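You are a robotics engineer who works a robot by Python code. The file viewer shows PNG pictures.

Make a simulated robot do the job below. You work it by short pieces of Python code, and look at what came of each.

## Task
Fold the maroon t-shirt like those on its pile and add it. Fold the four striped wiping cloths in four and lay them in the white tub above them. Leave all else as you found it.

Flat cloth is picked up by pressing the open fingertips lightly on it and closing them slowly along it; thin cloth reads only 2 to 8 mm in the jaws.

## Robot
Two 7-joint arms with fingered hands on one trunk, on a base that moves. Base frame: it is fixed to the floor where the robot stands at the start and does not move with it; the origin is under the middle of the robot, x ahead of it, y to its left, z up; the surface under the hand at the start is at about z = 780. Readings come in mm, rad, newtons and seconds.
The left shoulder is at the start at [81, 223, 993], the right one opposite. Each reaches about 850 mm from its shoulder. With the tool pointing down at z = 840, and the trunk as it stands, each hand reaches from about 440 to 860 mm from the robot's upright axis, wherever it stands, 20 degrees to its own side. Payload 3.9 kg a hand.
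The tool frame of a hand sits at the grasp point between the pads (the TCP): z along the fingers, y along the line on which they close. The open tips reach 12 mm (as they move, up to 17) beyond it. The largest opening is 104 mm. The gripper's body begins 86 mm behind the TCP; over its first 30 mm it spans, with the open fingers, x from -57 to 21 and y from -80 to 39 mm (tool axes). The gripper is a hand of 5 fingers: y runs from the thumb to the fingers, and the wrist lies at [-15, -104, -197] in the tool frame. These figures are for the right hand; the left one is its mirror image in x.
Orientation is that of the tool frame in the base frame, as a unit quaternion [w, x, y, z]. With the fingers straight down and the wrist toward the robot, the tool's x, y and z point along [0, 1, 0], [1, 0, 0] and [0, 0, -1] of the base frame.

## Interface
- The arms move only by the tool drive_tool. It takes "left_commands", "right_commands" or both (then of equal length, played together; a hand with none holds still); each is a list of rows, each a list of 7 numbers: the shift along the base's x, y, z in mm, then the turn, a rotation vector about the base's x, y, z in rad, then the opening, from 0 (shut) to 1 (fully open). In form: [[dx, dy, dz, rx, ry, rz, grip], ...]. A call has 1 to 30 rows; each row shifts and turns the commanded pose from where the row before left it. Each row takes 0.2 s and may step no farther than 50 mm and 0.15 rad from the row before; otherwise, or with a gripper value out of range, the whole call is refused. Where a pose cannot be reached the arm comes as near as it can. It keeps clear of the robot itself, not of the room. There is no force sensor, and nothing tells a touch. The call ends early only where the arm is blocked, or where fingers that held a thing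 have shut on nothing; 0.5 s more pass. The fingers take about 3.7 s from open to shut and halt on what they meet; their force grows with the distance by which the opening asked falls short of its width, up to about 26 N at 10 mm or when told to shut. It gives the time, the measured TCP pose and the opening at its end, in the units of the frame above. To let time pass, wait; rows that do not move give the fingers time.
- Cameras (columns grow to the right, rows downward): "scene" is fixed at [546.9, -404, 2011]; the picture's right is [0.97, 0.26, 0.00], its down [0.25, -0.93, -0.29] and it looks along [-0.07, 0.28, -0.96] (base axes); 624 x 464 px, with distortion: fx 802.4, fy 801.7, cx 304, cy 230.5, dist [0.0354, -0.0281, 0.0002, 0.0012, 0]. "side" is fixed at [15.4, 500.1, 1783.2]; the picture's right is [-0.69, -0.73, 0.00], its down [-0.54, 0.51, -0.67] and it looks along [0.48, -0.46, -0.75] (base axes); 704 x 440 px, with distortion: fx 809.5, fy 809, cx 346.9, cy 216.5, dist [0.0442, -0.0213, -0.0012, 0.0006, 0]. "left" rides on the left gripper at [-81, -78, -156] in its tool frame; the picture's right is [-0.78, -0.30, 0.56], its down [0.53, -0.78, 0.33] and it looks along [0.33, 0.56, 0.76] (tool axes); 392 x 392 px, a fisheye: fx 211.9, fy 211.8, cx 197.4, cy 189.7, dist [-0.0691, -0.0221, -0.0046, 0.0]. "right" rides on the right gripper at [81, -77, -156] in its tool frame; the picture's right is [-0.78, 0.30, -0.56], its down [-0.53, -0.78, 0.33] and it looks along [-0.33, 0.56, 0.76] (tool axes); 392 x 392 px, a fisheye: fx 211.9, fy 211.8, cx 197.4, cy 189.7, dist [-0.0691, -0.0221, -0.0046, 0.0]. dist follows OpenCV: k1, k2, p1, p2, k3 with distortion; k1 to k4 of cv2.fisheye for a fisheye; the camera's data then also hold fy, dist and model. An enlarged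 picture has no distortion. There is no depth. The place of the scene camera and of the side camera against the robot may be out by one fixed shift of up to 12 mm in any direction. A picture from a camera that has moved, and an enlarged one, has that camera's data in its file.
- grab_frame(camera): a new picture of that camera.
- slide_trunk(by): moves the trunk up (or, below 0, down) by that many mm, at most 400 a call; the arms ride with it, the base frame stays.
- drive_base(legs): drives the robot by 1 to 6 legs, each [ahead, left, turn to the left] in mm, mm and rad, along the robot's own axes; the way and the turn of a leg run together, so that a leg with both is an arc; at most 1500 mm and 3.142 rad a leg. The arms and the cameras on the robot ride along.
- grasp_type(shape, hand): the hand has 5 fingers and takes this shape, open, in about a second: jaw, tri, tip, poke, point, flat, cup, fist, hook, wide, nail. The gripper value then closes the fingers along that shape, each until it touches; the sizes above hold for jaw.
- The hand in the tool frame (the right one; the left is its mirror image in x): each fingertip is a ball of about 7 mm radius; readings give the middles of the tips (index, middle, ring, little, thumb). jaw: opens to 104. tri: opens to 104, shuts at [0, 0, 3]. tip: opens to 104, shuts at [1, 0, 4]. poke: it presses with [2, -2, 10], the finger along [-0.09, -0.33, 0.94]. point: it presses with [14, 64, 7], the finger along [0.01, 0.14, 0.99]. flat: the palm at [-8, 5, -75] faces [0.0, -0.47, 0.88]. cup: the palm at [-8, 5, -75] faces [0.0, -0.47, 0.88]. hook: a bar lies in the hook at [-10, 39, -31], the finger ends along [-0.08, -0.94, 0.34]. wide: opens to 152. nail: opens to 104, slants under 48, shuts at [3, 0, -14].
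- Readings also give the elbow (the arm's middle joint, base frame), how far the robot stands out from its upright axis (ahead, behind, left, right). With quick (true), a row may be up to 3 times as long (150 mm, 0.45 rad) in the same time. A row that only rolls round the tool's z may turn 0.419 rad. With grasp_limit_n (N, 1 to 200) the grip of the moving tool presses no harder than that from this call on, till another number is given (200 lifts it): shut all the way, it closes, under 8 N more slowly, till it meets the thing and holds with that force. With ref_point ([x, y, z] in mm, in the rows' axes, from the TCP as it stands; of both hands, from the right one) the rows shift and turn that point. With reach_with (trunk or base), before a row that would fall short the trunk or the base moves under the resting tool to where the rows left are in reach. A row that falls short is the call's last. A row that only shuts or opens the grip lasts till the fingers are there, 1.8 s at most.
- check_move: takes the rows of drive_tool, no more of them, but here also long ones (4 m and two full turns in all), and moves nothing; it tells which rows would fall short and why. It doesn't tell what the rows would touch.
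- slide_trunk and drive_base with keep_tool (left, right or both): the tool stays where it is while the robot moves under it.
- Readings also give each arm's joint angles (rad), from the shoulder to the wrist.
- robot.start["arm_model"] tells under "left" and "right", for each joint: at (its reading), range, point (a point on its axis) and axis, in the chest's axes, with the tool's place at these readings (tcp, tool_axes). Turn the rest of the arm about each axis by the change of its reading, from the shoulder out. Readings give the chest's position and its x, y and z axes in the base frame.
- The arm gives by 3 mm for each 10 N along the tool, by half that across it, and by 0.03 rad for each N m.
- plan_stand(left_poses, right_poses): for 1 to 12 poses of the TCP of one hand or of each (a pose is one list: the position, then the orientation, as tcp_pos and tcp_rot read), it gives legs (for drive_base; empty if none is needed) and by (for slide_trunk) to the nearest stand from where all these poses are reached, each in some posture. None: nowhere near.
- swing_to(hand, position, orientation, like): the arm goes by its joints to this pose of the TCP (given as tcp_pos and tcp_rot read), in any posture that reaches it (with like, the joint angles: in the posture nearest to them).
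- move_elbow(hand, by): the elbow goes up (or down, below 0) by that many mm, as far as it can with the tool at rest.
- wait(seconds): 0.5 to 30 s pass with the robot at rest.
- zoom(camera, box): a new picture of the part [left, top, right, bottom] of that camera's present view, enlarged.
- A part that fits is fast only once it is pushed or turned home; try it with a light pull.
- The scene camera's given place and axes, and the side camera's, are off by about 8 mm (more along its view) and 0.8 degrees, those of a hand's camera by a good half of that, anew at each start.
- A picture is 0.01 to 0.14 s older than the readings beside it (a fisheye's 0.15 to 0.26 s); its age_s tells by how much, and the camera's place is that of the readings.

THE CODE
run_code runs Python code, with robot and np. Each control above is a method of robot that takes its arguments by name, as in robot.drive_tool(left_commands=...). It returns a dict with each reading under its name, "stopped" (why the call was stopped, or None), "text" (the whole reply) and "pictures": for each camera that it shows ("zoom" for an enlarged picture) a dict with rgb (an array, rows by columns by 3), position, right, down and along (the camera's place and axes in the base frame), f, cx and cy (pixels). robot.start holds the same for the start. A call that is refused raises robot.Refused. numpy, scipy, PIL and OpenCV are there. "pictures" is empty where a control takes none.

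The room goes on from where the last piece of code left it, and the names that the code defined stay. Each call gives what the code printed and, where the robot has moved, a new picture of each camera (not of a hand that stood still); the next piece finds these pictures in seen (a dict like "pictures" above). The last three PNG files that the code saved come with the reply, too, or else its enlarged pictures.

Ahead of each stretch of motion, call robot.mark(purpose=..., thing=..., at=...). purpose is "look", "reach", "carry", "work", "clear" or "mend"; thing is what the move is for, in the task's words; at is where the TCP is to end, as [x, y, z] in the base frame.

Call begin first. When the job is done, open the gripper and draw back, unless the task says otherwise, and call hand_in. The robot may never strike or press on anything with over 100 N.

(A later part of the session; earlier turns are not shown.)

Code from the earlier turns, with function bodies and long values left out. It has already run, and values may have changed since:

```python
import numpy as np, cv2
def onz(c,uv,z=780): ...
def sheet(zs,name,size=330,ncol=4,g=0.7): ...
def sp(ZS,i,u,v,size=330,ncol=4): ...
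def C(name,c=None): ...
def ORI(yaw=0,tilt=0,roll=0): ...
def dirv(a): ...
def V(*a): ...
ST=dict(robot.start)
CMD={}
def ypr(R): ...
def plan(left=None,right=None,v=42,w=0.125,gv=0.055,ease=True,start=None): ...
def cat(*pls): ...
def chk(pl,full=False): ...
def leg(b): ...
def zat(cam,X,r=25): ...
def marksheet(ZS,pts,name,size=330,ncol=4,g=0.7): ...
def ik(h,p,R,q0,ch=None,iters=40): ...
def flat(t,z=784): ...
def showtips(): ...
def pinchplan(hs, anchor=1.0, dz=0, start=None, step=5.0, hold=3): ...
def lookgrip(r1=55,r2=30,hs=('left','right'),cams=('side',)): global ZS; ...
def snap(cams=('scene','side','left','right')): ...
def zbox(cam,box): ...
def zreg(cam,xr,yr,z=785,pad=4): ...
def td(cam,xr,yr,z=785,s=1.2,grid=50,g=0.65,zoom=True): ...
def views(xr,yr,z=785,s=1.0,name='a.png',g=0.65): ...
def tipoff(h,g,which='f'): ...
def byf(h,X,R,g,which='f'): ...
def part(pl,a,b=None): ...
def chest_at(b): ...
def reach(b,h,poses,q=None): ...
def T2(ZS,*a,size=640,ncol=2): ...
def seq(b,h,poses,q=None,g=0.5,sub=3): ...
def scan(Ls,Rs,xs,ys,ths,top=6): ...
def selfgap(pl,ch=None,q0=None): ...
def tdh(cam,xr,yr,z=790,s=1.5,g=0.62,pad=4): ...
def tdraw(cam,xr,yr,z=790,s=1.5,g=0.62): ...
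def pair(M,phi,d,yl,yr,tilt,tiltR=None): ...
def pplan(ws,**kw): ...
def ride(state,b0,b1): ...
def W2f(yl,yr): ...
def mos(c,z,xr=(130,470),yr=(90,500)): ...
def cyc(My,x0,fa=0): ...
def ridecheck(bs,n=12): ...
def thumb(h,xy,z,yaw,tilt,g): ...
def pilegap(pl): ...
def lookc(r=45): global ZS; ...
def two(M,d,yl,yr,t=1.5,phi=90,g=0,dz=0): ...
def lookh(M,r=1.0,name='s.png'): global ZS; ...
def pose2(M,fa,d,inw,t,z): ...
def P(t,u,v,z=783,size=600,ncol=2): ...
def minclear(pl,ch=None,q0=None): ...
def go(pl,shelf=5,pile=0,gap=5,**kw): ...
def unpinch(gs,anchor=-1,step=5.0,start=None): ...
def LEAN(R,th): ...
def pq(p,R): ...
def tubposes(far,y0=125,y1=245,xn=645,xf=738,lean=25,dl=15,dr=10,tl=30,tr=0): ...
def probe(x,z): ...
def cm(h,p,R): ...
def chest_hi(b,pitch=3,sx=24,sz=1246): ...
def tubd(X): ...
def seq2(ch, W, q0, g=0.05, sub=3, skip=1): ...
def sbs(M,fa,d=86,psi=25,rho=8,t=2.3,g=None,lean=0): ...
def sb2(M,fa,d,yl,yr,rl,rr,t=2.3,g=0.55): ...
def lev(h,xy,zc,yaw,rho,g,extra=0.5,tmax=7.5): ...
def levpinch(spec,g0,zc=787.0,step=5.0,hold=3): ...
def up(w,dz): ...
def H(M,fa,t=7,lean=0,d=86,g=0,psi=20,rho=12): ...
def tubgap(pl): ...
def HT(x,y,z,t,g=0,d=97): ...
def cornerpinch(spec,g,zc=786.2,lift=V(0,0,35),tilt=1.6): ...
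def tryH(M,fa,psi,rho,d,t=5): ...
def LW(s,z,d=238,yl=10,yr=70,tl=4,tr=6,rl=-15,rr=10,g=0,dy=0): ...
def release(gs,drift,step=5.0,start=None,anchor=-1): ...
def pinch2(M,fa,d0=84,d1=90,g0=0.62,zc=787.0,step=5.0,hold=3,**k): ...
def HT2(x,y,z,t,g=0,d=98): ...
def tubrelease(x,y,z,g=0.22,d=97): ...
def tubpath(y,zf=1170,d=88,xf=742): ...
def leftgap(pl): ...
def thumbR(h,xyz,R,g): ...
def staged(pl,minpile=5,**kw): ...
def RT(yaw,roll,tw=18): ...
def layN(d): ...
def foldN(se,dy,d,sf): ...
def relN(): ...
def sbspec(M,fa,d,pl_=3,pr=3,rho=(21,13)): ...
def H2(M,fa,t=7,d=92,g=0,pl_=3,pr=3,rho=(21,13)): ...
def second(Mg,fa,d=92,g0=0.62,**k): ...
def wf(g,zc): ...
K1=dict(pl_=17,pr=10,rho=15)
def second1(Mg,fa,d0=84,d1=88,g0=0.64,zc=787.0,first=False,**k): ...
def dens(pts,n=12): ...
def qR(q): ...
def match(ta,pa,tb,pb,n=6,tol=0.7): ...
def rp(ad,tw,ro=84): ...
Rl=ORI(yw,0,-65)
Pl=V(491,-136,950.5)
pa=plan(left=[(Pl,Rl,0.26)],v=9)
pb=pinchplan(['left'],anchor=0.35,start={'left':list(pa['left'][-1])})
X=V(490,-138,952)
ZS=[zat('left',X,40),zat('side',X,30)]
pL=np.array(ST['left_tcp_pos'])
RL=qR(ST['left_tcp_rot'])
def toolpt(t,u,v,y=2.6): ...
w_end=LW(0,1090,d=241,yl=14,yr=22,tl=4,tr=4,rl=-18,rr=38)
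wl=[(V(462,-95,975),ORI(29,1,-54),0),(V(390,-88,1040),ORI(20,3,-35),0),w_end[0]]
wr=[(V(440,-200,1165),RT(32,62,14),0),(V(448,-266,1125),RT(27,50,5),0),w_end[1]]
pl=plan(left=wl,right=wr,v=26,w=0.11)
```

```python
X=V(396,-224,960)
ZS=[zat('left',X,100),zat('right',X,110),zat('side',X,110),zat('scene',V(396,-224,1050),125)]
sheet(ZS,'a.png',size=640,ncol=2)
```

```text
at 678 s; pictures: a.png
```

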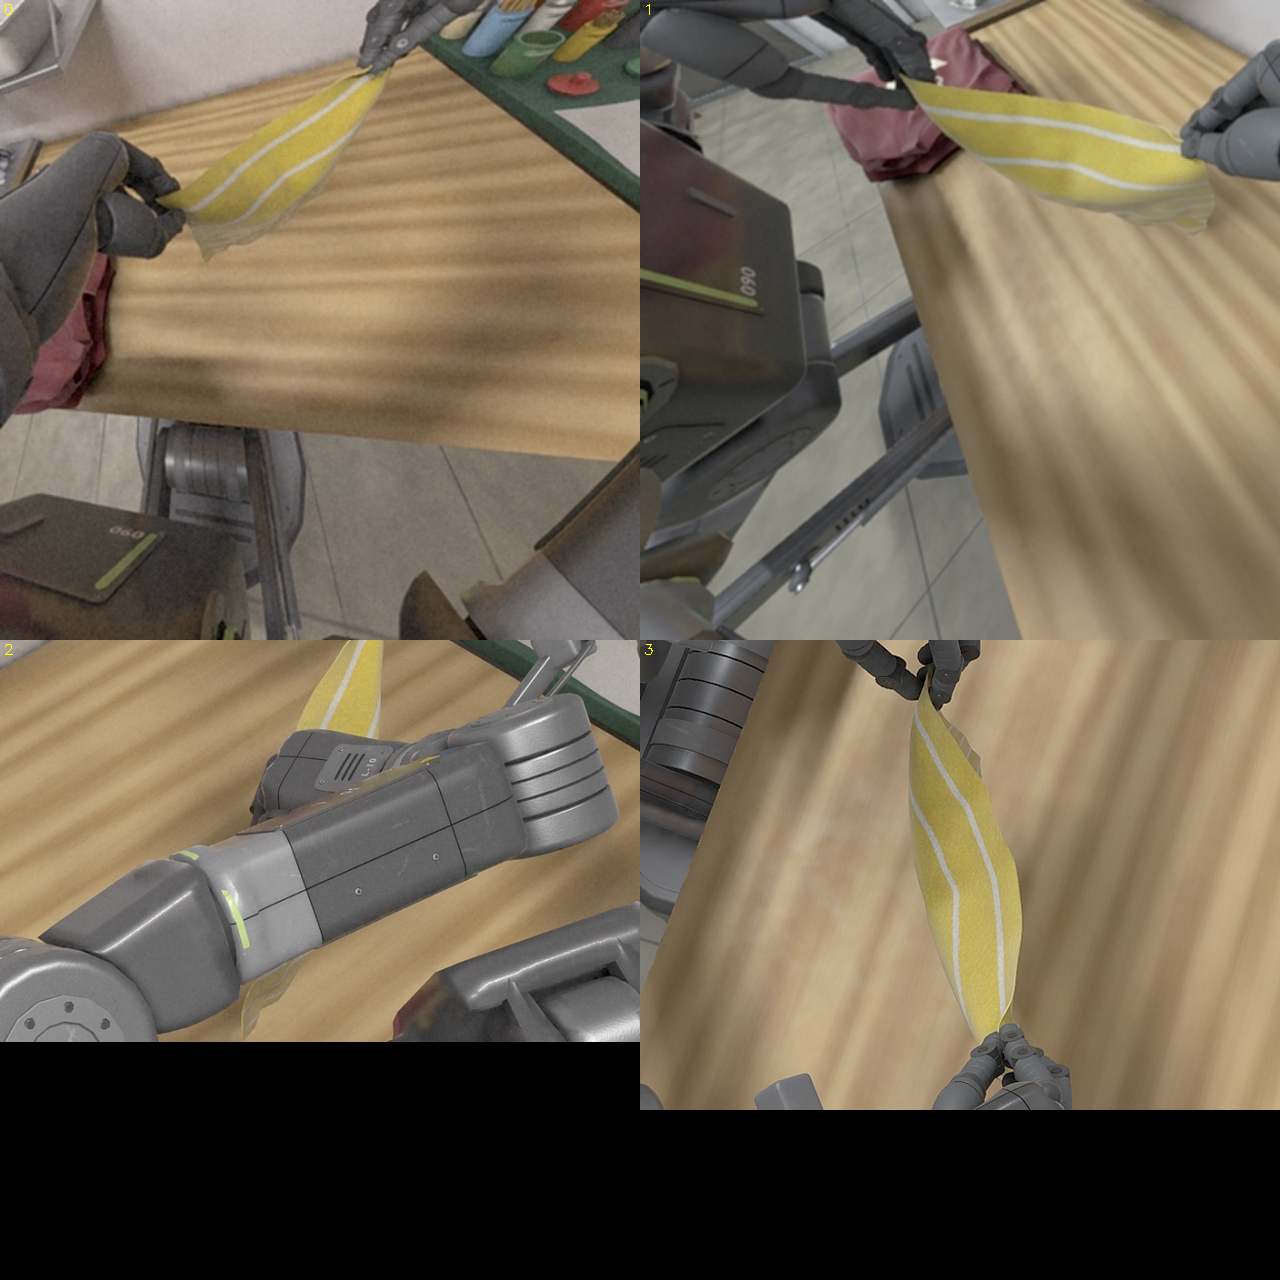

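```python
ws=layN(245)
robot.mark(purpose='work',thing='yellow striped wiping cloth',at=ws[-1][0][0].round().tolist())
pl=pplan(ws,v=30)
go(pl)
views((300,760),(-420,80),z=783,s=1.6,name='a.png')
```

```text
rows 14 shelf,wall,pile [118. 120. 107.] self 150.0
t 681.8 stopped None base [-23.6, 51.5, -0.039] chest [18.2, 50.4, 1009.1]
  left [574.8, 20.4, 844.2] [ 17.7   7.6 -14.7] w 5.6 cmd [572.9  19.6 846. ] elb [363.0, 321.0, 1122.0] q [2.224, 0.234, -2.005, 1.756, 1.051, -1.215, 2.115]
  right [696.0, -192.5, 845.0] [13.9  9.1 25. ] w 0.0 cmd [ 695.4 -192.6  846. ] elb [302.0, -360.0, 916.0] q [1.449, 0.616, -0.784, 1.07, 1.435, -1.086, 0.038]
at 682 s; pictures: scene, right, left, side, a.png
```

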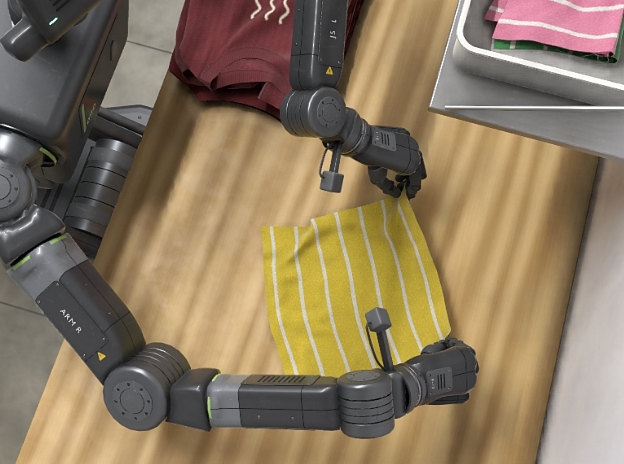

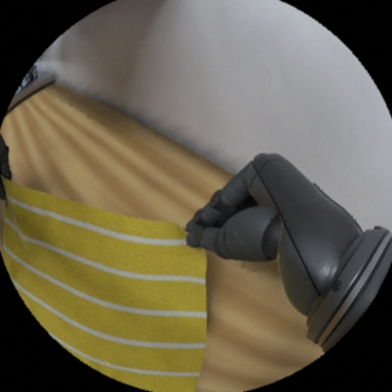

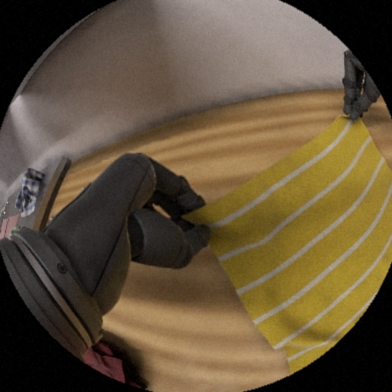

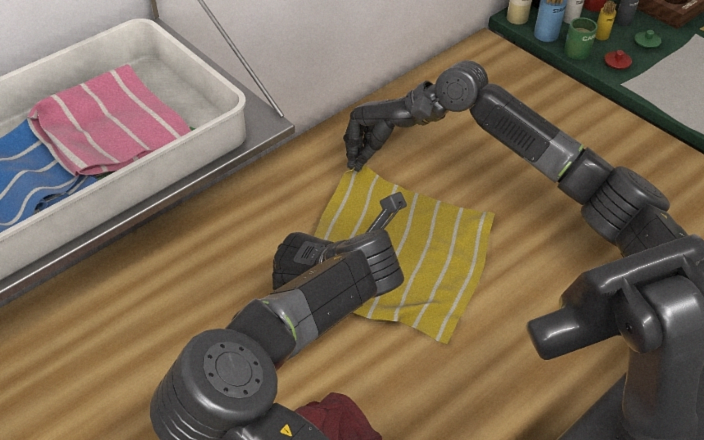

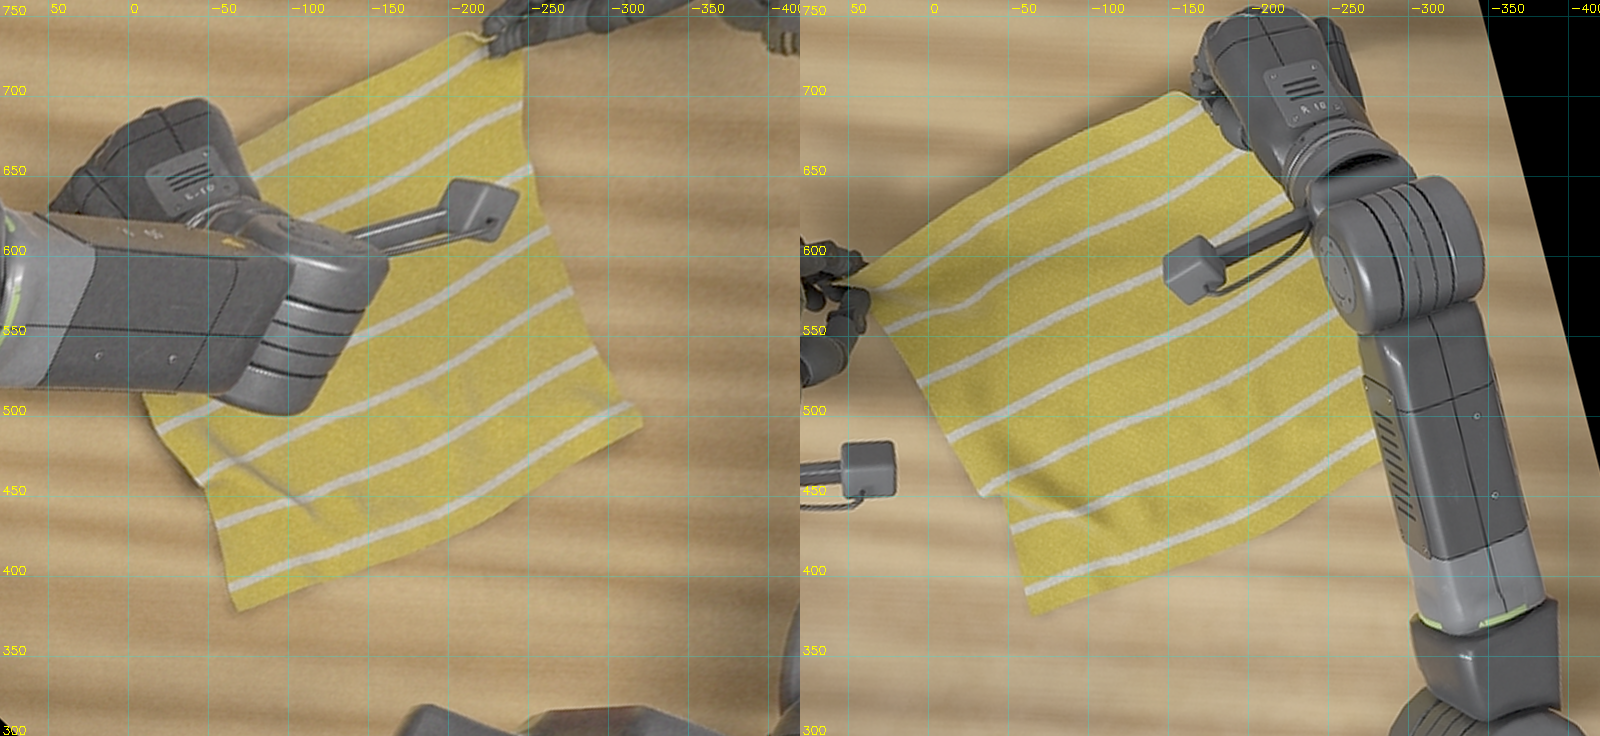

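```python
u=dirv(24.5); nn=dirv(114.5)
pl=plan(left=[(CMD['left'][0]+u*18-nn*9+V(0,0,2),CMD['left'][1],0)],right=[(CMD['right'][0]+u*5-nn*10,CMD['right'][1],0)],v=8)
go(pl)
views((340,760),(-360,60),z=783,s=2.0,name='a.png')
```

```text
rows 4 shelf,wall,pile [100. 111. 114.] self 149.0
t 683.2 stopped None base [-23.6, 51.5, -0.039] chest [18.5, 50.4, 1009.0]
  left [595.4, 19.4, 846.1] [ 17.8   7.6 -14.7] w 5.6 cmd [593.   18.9 848. ] elb [366.0, 318.0, 1117.0] q [2.204, 0.225, -1.998, 1.676, 1.059, -1.187, 2.054]
  right [705.0, -199.9, 844.2] [13.9  9.1 25. ] w 0.0 cmd [ 704.1 -199.6  846. ] elb [308.0, -353.0, 920.0] q [1.47, 0.592, -0.777, 0.993, 1.447, -1.093, -0.017]
at 683 s; pictures: scene, right, left, side, a.png
```

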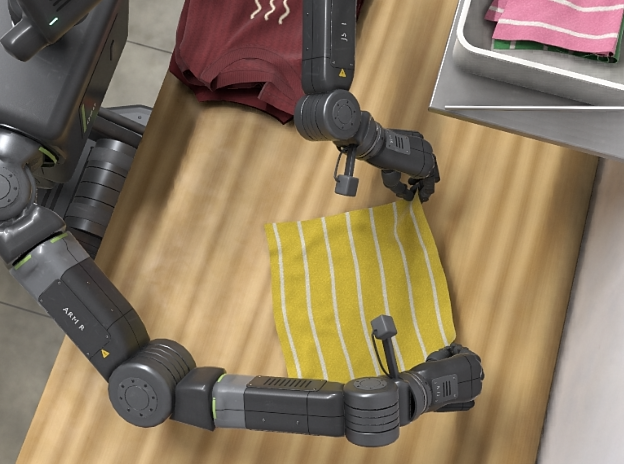

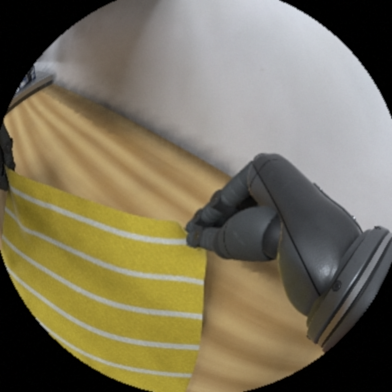

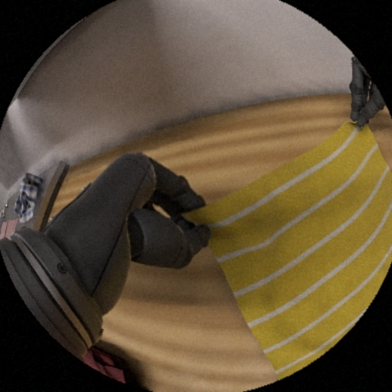

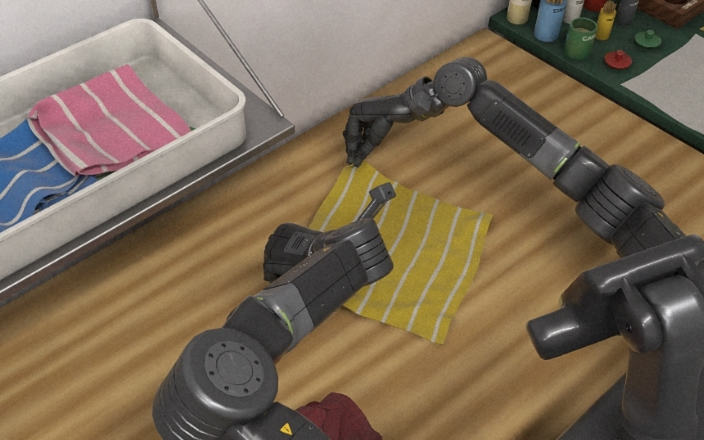

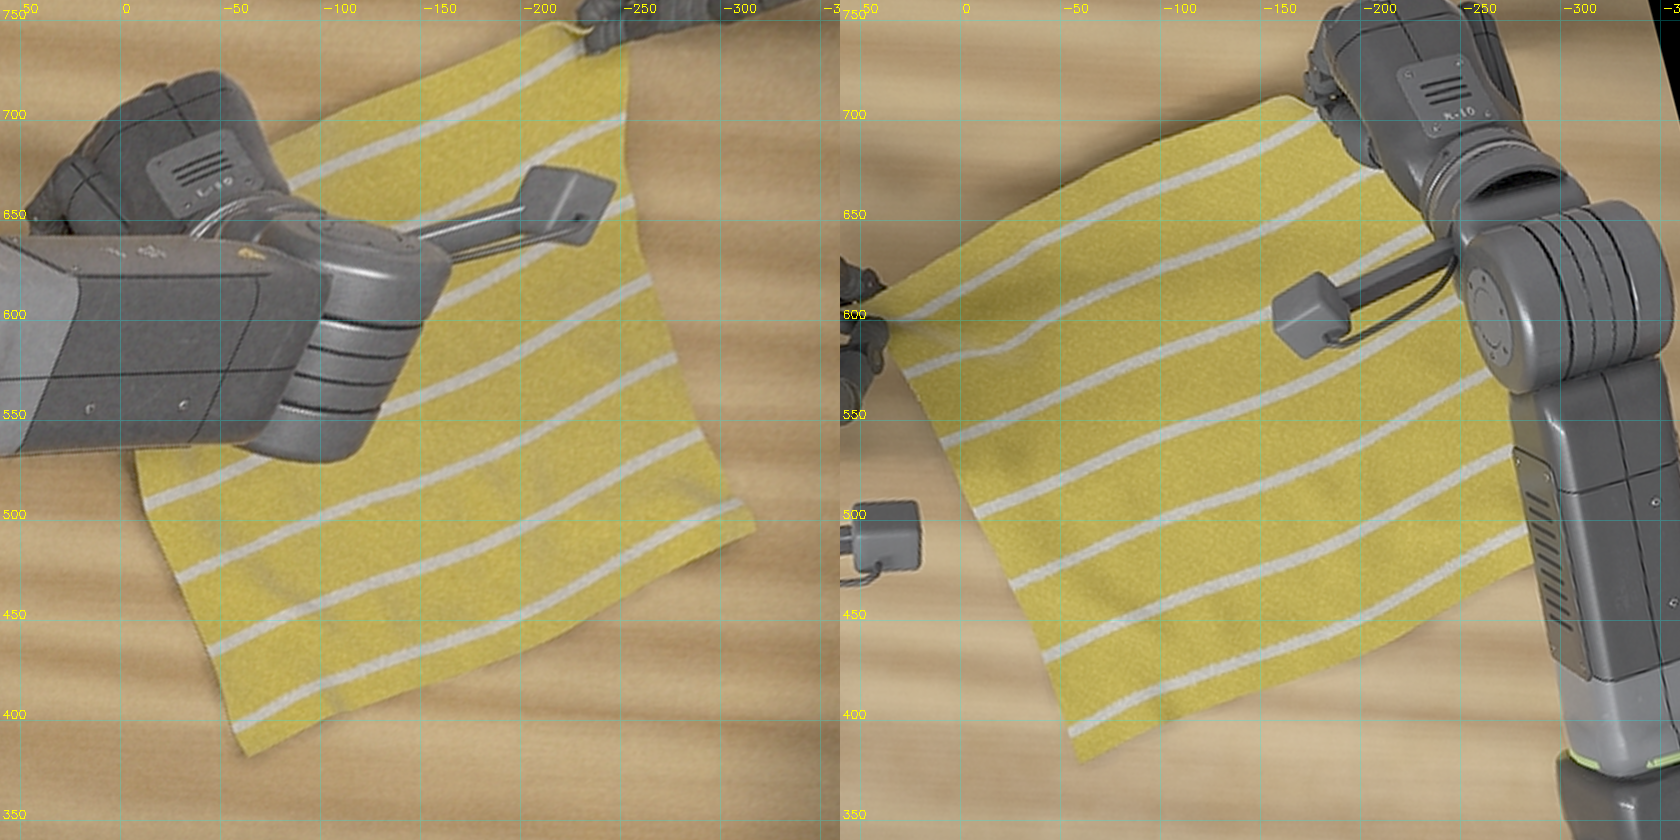

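```python
M0=V(437,-189,0); AL=24; U=dirv(AL)
ws=foldN(23,1.5,245,138)
offs=[-6,0,6,10,10]
ws=[((w[0][0]+U*o-V(1.5,0.5,0),w[0][1],0),(w[1][0]-V(0.7,0,0),w[1][1],0)) for w,o in zip(ws,offs)]
pl=pplan(ws,v=22)
print([round(float(np.linalg.norm(a[0]-b[0]))) for a,b in zip(pl['left'],pl['right'])])
robot.mark(purpose='work',thing='yellow striped wiping cloth',at=ws[-1][0][0].round().tolist())
go(pl)
snap()
views((340,680),(-360,40),z=783,s=2.0,name='a.png')
```

```text
[245, 245, 245, 245, 245, 245, 245, 245, 245, 245, 245, 245, 245]
rows 13 shelf,wall,pile [103. 118. 101.] self 150.0
t 687.1 stopped None base [-23.6, 51.5, -0.039] chest [16.5, 49.2, 1010.1]
  left [417.1, -62.2, 806.3] [ 21.6  14.7 -15. ] w 3.1 cmd [415.2 -62.8 808. ] elb [378.0, 206.0, 1058.0] q [2.0, -0.113, -1.827, 1.974, 0.904, -1.834, 2.55]
  right [507.5, -290.5, 806.3] [26.2 16.  22. ] w 0.0 cmd [ 506.5 -290.2  808. ] elb [114.0, -481.0, 913.0] q [0.822, 1.232, -0.494, 1.677, 1.936, -0.916, -0.335]
at 687 s; pictures: scene, right, left, side, a.png
```

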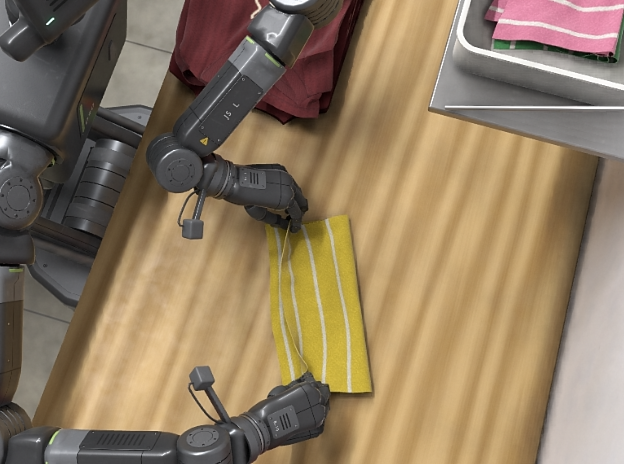

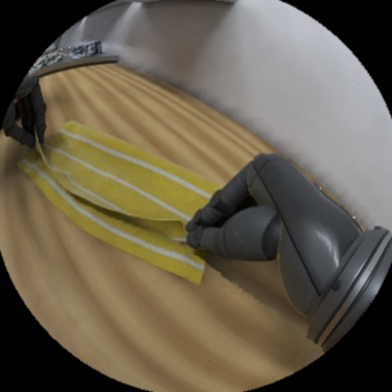

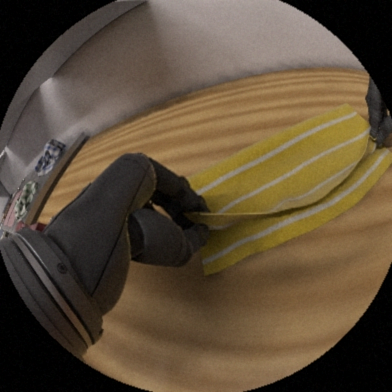

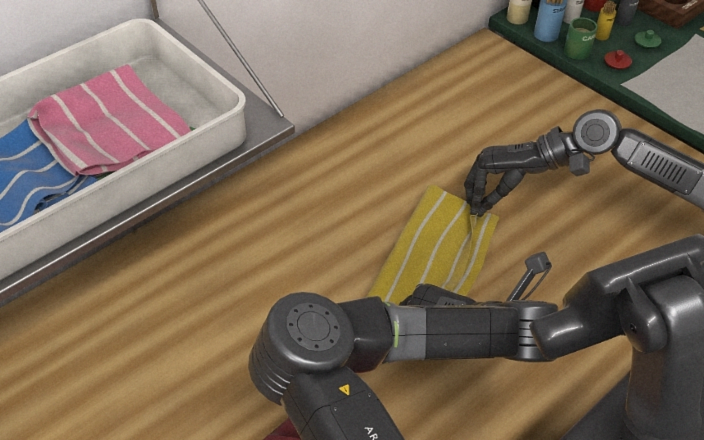

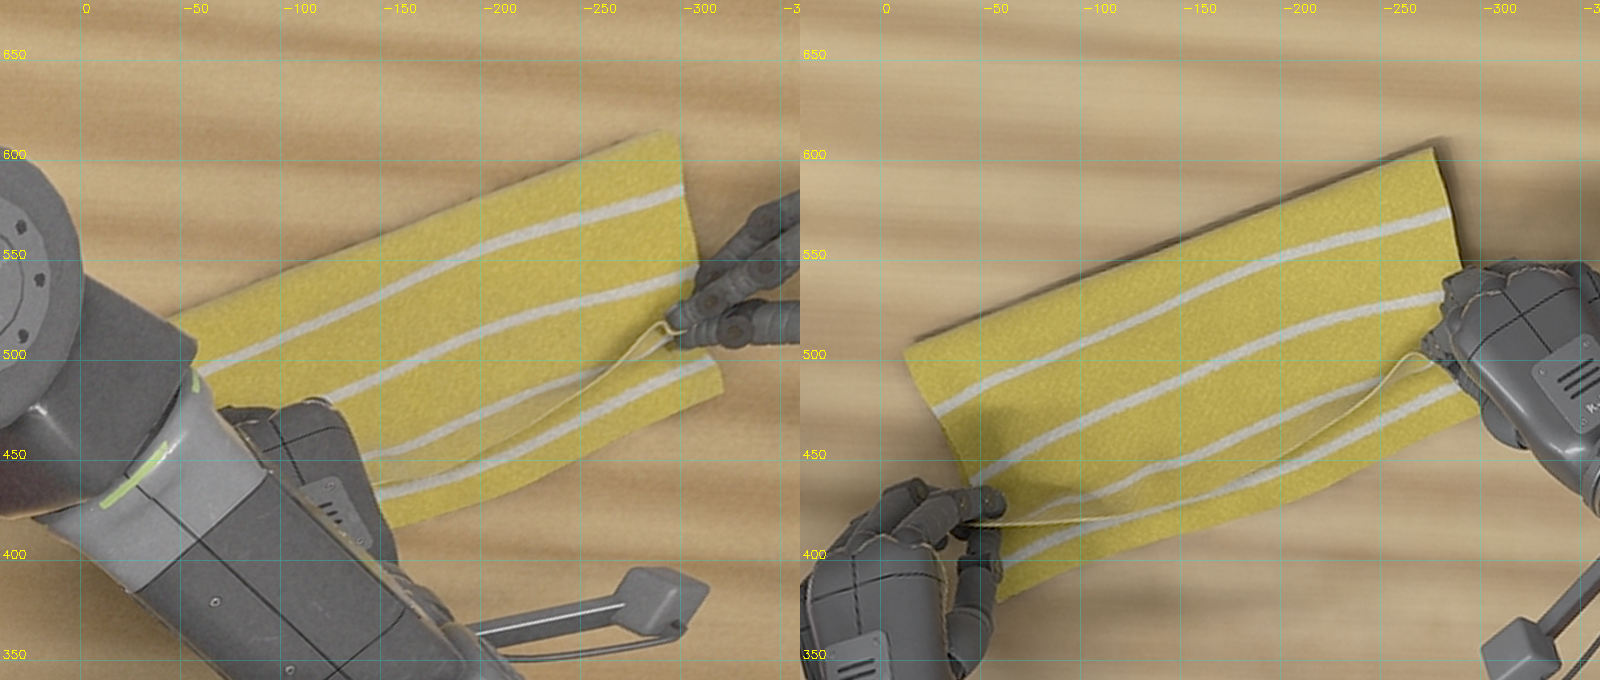

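```python
pl=relN()
robot.mark(purpose='clear',thing='yellow striped wiping cloth',at=[440,-80,868])
go(pl)
snap()
views((340,680),(-360,40),z=783,s=2.0,name='a.png')
```

```text
rows 12 shelf,wall,pile [148. 300. 109.] self 138.0
t 690.1 stopped None base [-23.6, 51.5, -0.039] chest [16.7, 49.7, 1009.5]
  left [441.5, -79.7, 866.4] [-18.2   5.  -16.9] w 49.3 cmd [440. -80. 868.] elb [383.0, 329.0, 1041.0] q [1.934, 0.267, -1.555, 1.983, 0.97, -1.241, 1.649]
  right [496.2, -295.6, 866.1] [-4.9  5.  16.2] w 48.7 cmd [ 495. -295.  868.] elb [115.0, -489.0, 949.0] q [1.065, 1.311, -0.567, 2.011, 1.271, -1.152, 0.745]
at 690 s; pictures: scene, right, left, side, a.png
```

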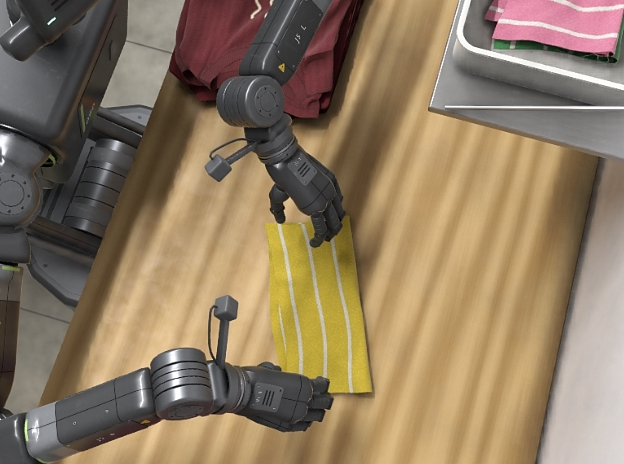

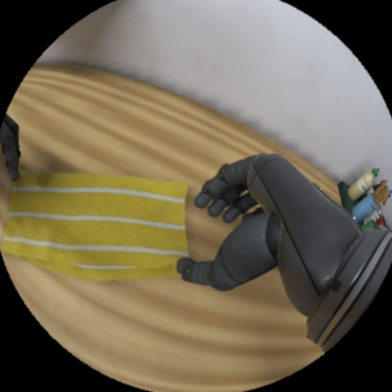

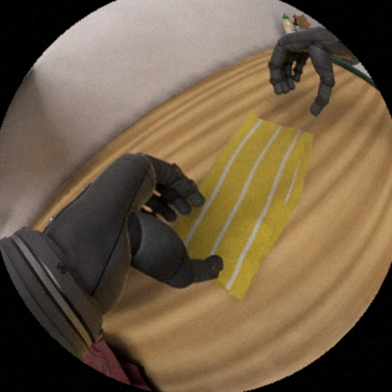

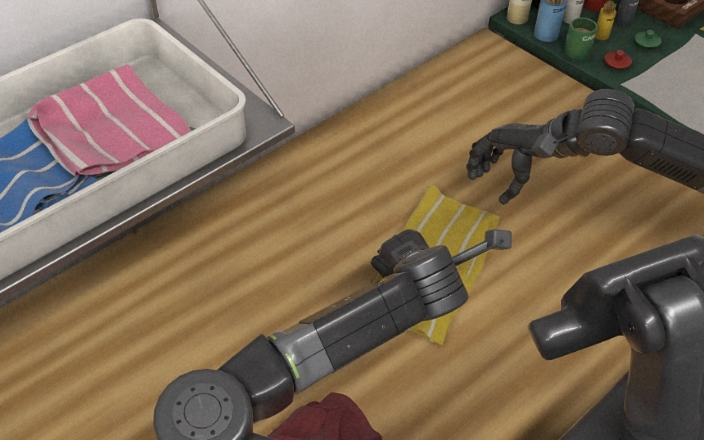

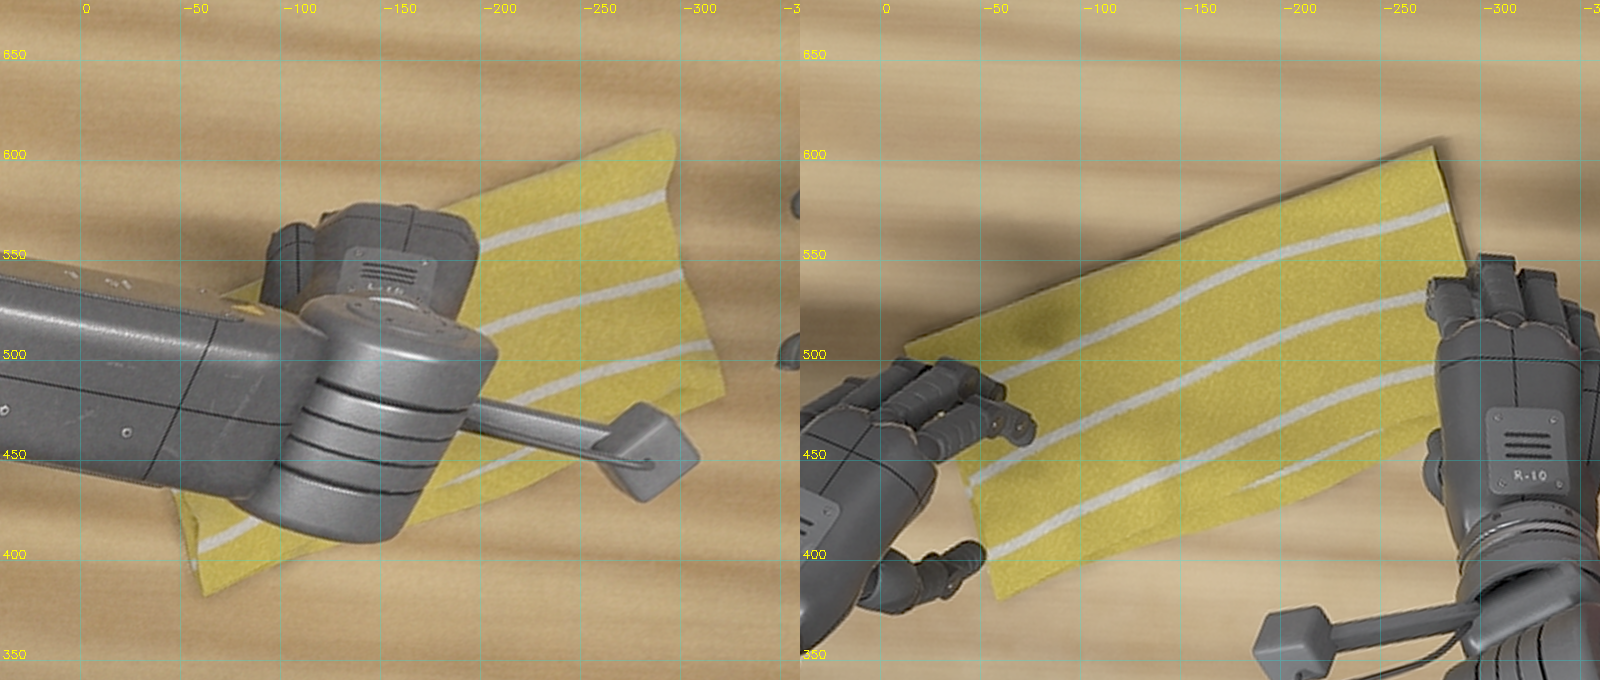

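```python
Mg=V(497,-169,0); fa=-69
pl=second1(Mg,fa,first=True,**K1)
m=minclear(pl)
print(len(pl['left']),chk(pl)[:300]); print(selfgap(pl).round()); print({h:m[h].min(0).round() for h in m})
print([(h,pl[h][-1][0].round(),ypr(pl[h][-1][1])) for h in pl])
for h in pl:
    q=ST[h+'_joint angles']
    for p,R_,g in pl[h]: q,ep,er,pts=ik(h,p,R_,q)
    print(h,np.round(q,2))
```

```text
34 every row is in reach
left fingertips at the last pose, as now bent (base frame): [[538.0, -187.0, 831.0], [554.0, -187.0, 827.0], [571.0, -185.0, 825.0], [589.0, -185.0, 834.0], [539.0, -123.0, 822.0]]
right fingertips at the last pose, as now bent (base frame): [[483.0, -213.0, 832.0], [469.0, -22
[119.  85.  57.  36.  22.  16.  14.  15.  17.  17.  10.   8.   8.   8.   8.   9.   9.  10.  11.  12.  12.  14.  15.  16.  17.  17.  18.  18.  18.  18.  18.
  18.  17.  17.]
{'left': array([ 41., 207.,  43.]), 'right': array([196., 321., 186.])}
[('left', array([ 540., -156.,  832.]), array([-85.,   7., -15.])), ('right', array([ 458., -188.,  832.]), array([-58.,   7.,  15.]))]
left [ 1.72 -0.17 -1.29  0.65  1.96 -1.21 -0.67]
right [ 1.76  0.83 -1.5   2.29  0.83 -2.01  2.32]
at 690 s; pictures: scene, side
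```

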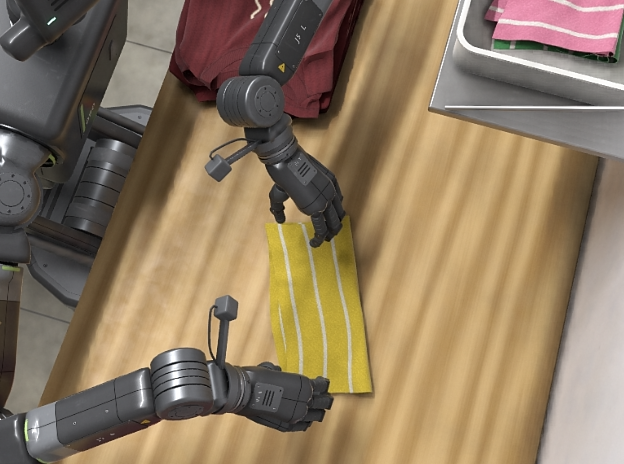

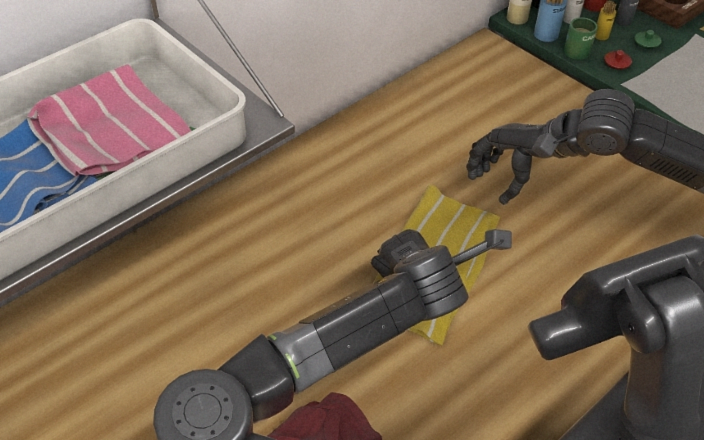

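```python
robot.mark(purpose='work',thing='yellow striped wiping cloth',at=[540,-156,832])
go(pl,gap=5)
snap()
X=V(497,-170,810)
ZS=[zat('left',X,85),zat('right',X,85),zat('side',X,85),zat('scene',X,110)]
sheet(ZS,'a.png',size=640,ncol=2)
```

```text
rows 34 shelf,wall,pile [ 41. 207.  43.] self 8.0
STOPPED t: 694.7
left_tcp_pos: [539.6, -155.5, 794.1]
left_tcp_rot: [0.039, 0.991, 0.027, -0.126]
left_gripper_width: 33.5
left_shape: jaw
left_fingertips: [[-5.8, 22.9, 3.6], [10.4, 23.3, 3.8], [28.5, 29.3, 0.5], [43.3, 20.8, -11.9], [-1.6, -21.8, 1.4]]
left_joint angles: [1.707, -0.208, -1.391, 0.588, 2.007, -1.203, -0.731]
left_elbow: [373.0, 175.0, 972.0]
right_tcp_pos: [460.5, -184.4, 794.7]
right_tcp_rot: [-0.007, 0.954, 0.267, 0.137]
right_gripper_width: 55.2
right_shape: jaw
right_fingertips: [[5.9, 33.1, 4.4], [-11.1, 35.8, 4.1], [-27.5, 33.7, 0.3], [-42.4, 35.6, -12.4], [0.6, -36.3, 3.2]]
right_joint angles: [1.747, 0.843, -1.595, 2.272, 0.824, -1.909, 2.403]
right_elbow: [269.0, -412.0, 986.0]
left joints allow a turn about the tool's z of: [0.0, -1.571]
right joints allow a turn about the tool's z of: [0.698, -1.745]
trunk travel left (down, up): [-132.0, 259.0]
robot x, y, heading: [-23.6, 51.5, -0.039]
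stands out: [680.0, 440.0, 290.0, 520.0]
chest position: [17.2, 50.0, 1009.7]
chest axes: [[0.9705, -0.0347, -0.2386], [0.0361, 0.9993, 0.0017], [0.2383, -0.0103, 0.9711]]
stopped in row 17 (right hand): the held thing left the tool; the commanded pose is now the measured one
t 694.7 stopped stopped in row 17 (right hand): the held thing left the tool; the commanded pose is now the measured one base [-23.6, 51.5, -0.039] chest [17.2, 50.0, 1009.7]
  left [539.6, -155.5, 794.1] [-86.4   4.  -14.6] w 33.5 cmd [ 539.6 -155.5  794.1] elb [373.0, 175.0, 972.0] q [1.707, -0.208, -1.391, 0.588, 2.007, -1.203, -0.731]
  right [460.5, -184.4, 794.7] [-59.2   3.4  15.4] w 55.2 cmd [ 460.5 -184.4  794.7] elb [269.0, -412.0, 986.0] q [1.747, 0.843, -1.595, 2.272, 0.824, -1.909, 2.403]
at 695 s; pictures: scene, right, left, side, a.png
```

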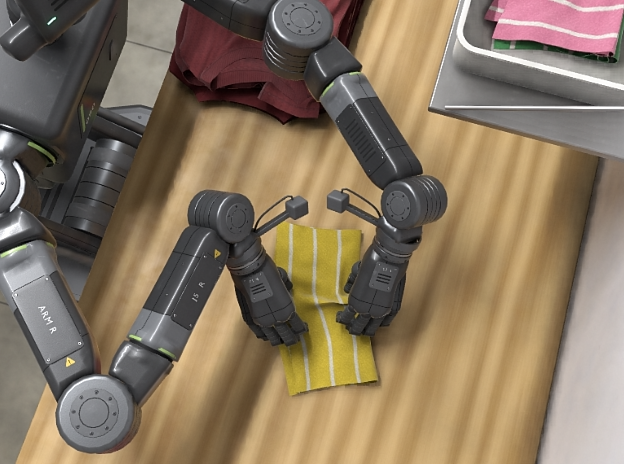

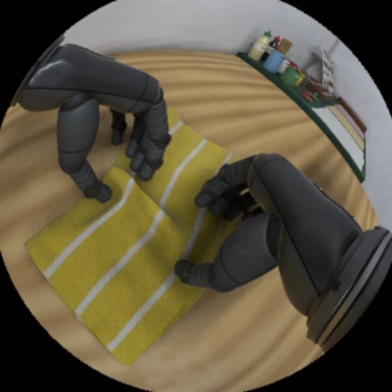

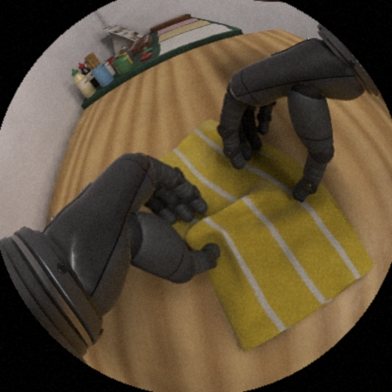

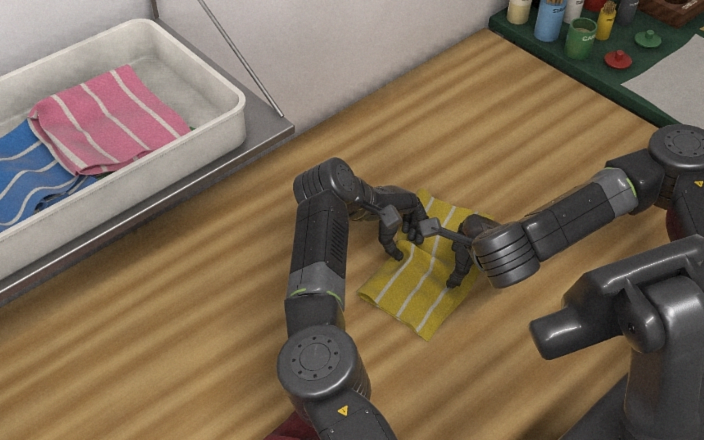

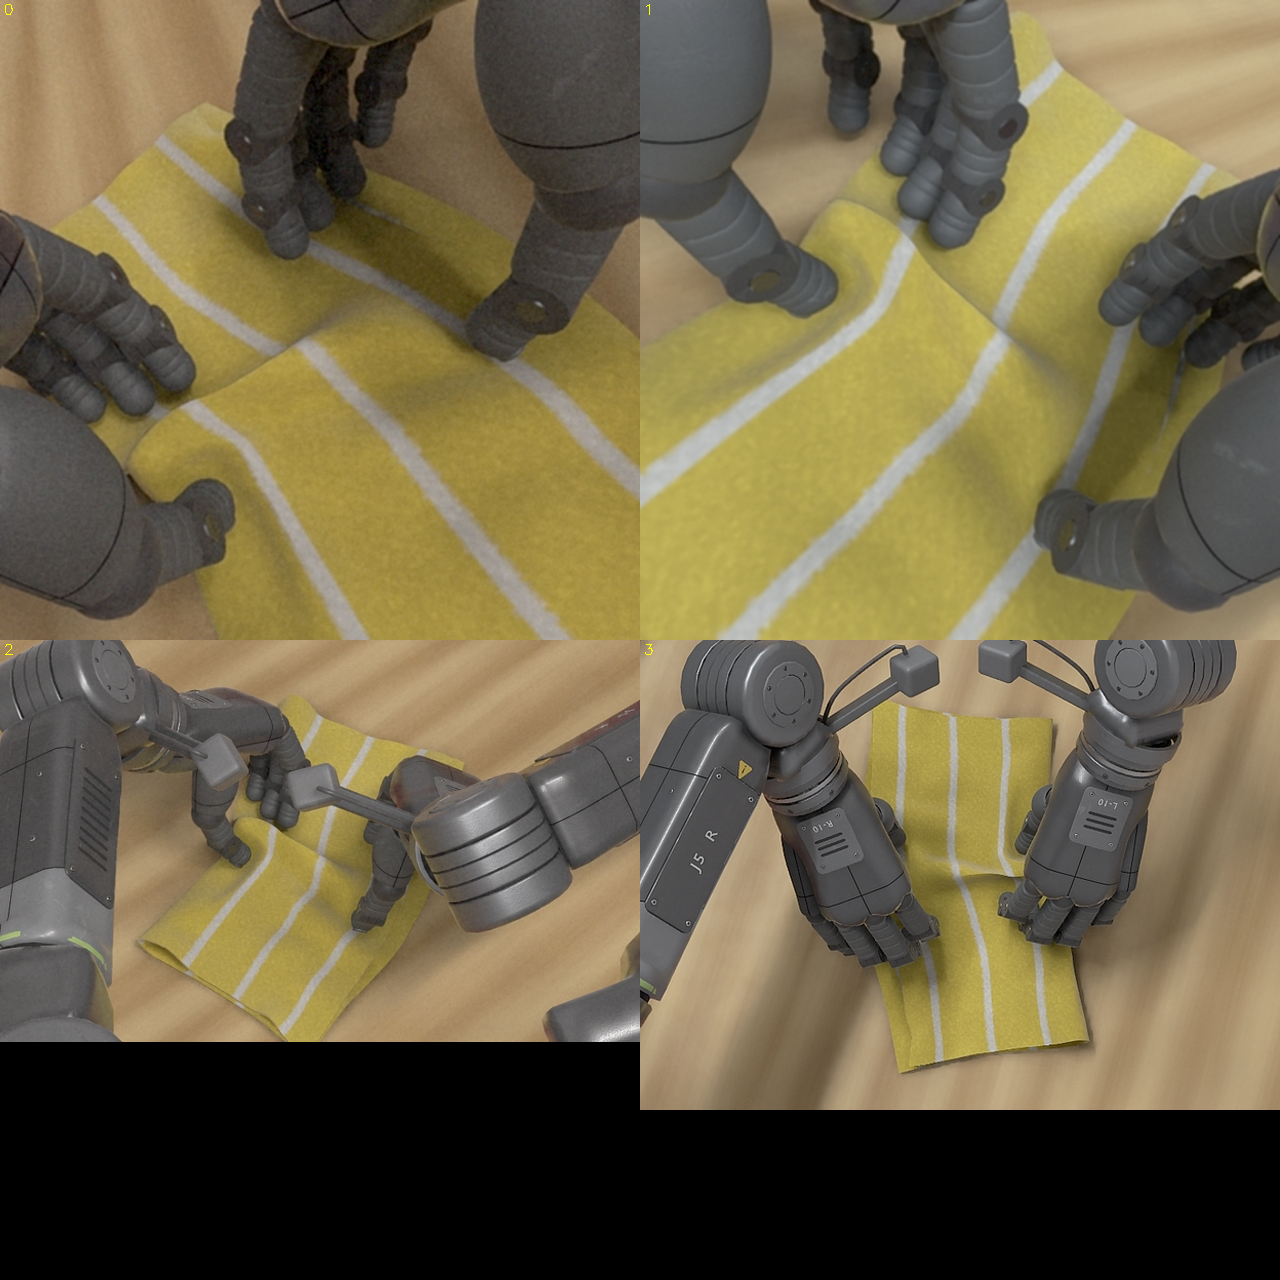

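```python
for i in range(9,30): print(i+1,[(pl[h][i][0].round(1).tolist(),round(pl[h][i][2]*104,1)) for h in pl])
for h in('left','right'):
    p=np.array(ST[h+'_tcp_pos']); R_=qR(ST[h+'_tcp_rot']); print(h,(p+np.array(ST[h+'_fingertips'])@R_.T).round(1).tolist())
print(CMD['left'][2],CMD['right'][2])
```

```text
10 [([540.5, -152.6, 828.1], np.float64(66.6)), ([453.5, -185.4, 828.1], np.float64(66.6))]
11 [([537.5, -153.7, 811.2], np.float64(66.6)), ([456.5, -184.3, 811.2], np.float64(66.6))]
12 [([536.2, -153.9, 799.5], np.float64(66.6)), ([457.8, -184.1, 799.5], np.float64(66.6))]
13 [([536.2, -153.9, 793.3], np.float64(66.6)), ([457.8, -184.1, 793.3], np.float64(66.6))]
14 [([536.2, -153.9, 791.8], np.float64(66.6)), ([457.8, -184.1, 791.8], np.float64(66.6))]
15 [([536.3, -153.9, 791.8], 61.8), ([457.7, -184.1, 791.8], 61.8)]
16 [([536.5, -153.8, 791.8], 57.1), ([457.5, -184.2, 791.8], 57.1)]
17 [([536.6, -153.8, 791.8], 52.3), ([457.4, -184.2, 791.8], 52.3)]
18 [([536.7, -153.7, 791.8], 47.5), ([457.3, -184.3, 791.8], 47.5)]
19 [([536.9, -153.7, 791.8], 42.8), ([457.1, -184.3, 791.8], 42.8)]
20 [([537.0, -153.6, 791.8], 38.0), ([457.0, -184.4, 791.8], 38.0)]
21 [([537.1, -153.6, 791.8], 33.3), ([456.9, -184.4, 791.8], 33.3)]
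22 [([537.3, -153.5, 791.8], 28.5), ([456.7, -184.5, 791.8], 28.5)]
23 [([537.4, -153.5, 791.8], 23.8), ([456.6, -184.5, 791.8], 23.8)]
24 [([537.5, -153.4, 791.8], 19.0), ([456.5, -184.6, 791.8], 19.0)]
25 [([537.7, -153.4, 791.8], 14.3), ([456.3, -184.6, 791.8], 14.3)]
26 [([537.8, -153.3, 791.8], 9.5), ([456.2, -184.7, 791.8], 9.5)]
27 [([537.9, -153.3, 791.8], 4.8), ([456.1, -184.7, 791.8], 4.8)]
28 [([538.1, -153.2, 791.8], 0.0), ([455.9, -184.8, 791.8], 0.0)]
29 [([538.1, -153.2, 791.8], 0.0), ([455.9, -184.8, 791.8], 0.0)]
30 [([538.1, -153.2, 791.8], 0.0), ([455.9, -184.8, 791.8], 0.0)]
left [[534.6, -178.9, 793.7], [550.2, -178.6, 789.5], [568.9, -183.5, 788.5], [585.7, -173.3, 796.1], [536.3, -134.0, 791.6]]
right [[483.4, -209.4, 794.0], [470.8, -220.4, 790.0], [455.3, -227.2, 789.1], [440.7, -237.5, 797.5], [443.3, -152.7, 789.6]]
0.5028571428571429 0.5028571428571429
at 695 s; pictures: none, as the robot has not moved
```

```python
p2=part(pl,17)
p2['left']=[(p,R_,min(g,0.315)) for p,R_,g in p2['left']]
CMD['left'][2]=0.322; CMD['right'][2]=0.52
go(p2,gap=5)
snap()
X=V(497,-170,810)
ZS=[zat('left',X,85),zat('right',X,85),zat('side',X,85),zat('scene',X,110)]
sheet(ZS,'a.png',size=640,ncol=2)
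```

```text
rows 17 shelf,wall,pile [ 62. 211.  48.] self 10.0
t 699.8 stopped None base [-23.6, 51.5, -0.039] chest [17.3, 50.0, 1010.5]
  left [538.8, -155.0, 831.3] [-85.1   7.  -15. ] w 10.2 cmd [ 539.8 -155.5  832. ] elb [380.0, 195.0, 987.0] q [1.752, -0.145, -1.395, 0.695, 2.061, -1.169, -0.665]
  right [457.9, -188.9, 831.4] [-58.2   6.9  14.7] w 0.0 cmd [ 458.2 -188.5  832. ] elb [270.0, -409.0, 1036.0] q [1.965, 0.829, -1.726, 2.302, 0.932, -1.902, 2.426]
at 700 s; pictures: scene, right, left, side, a.png
```

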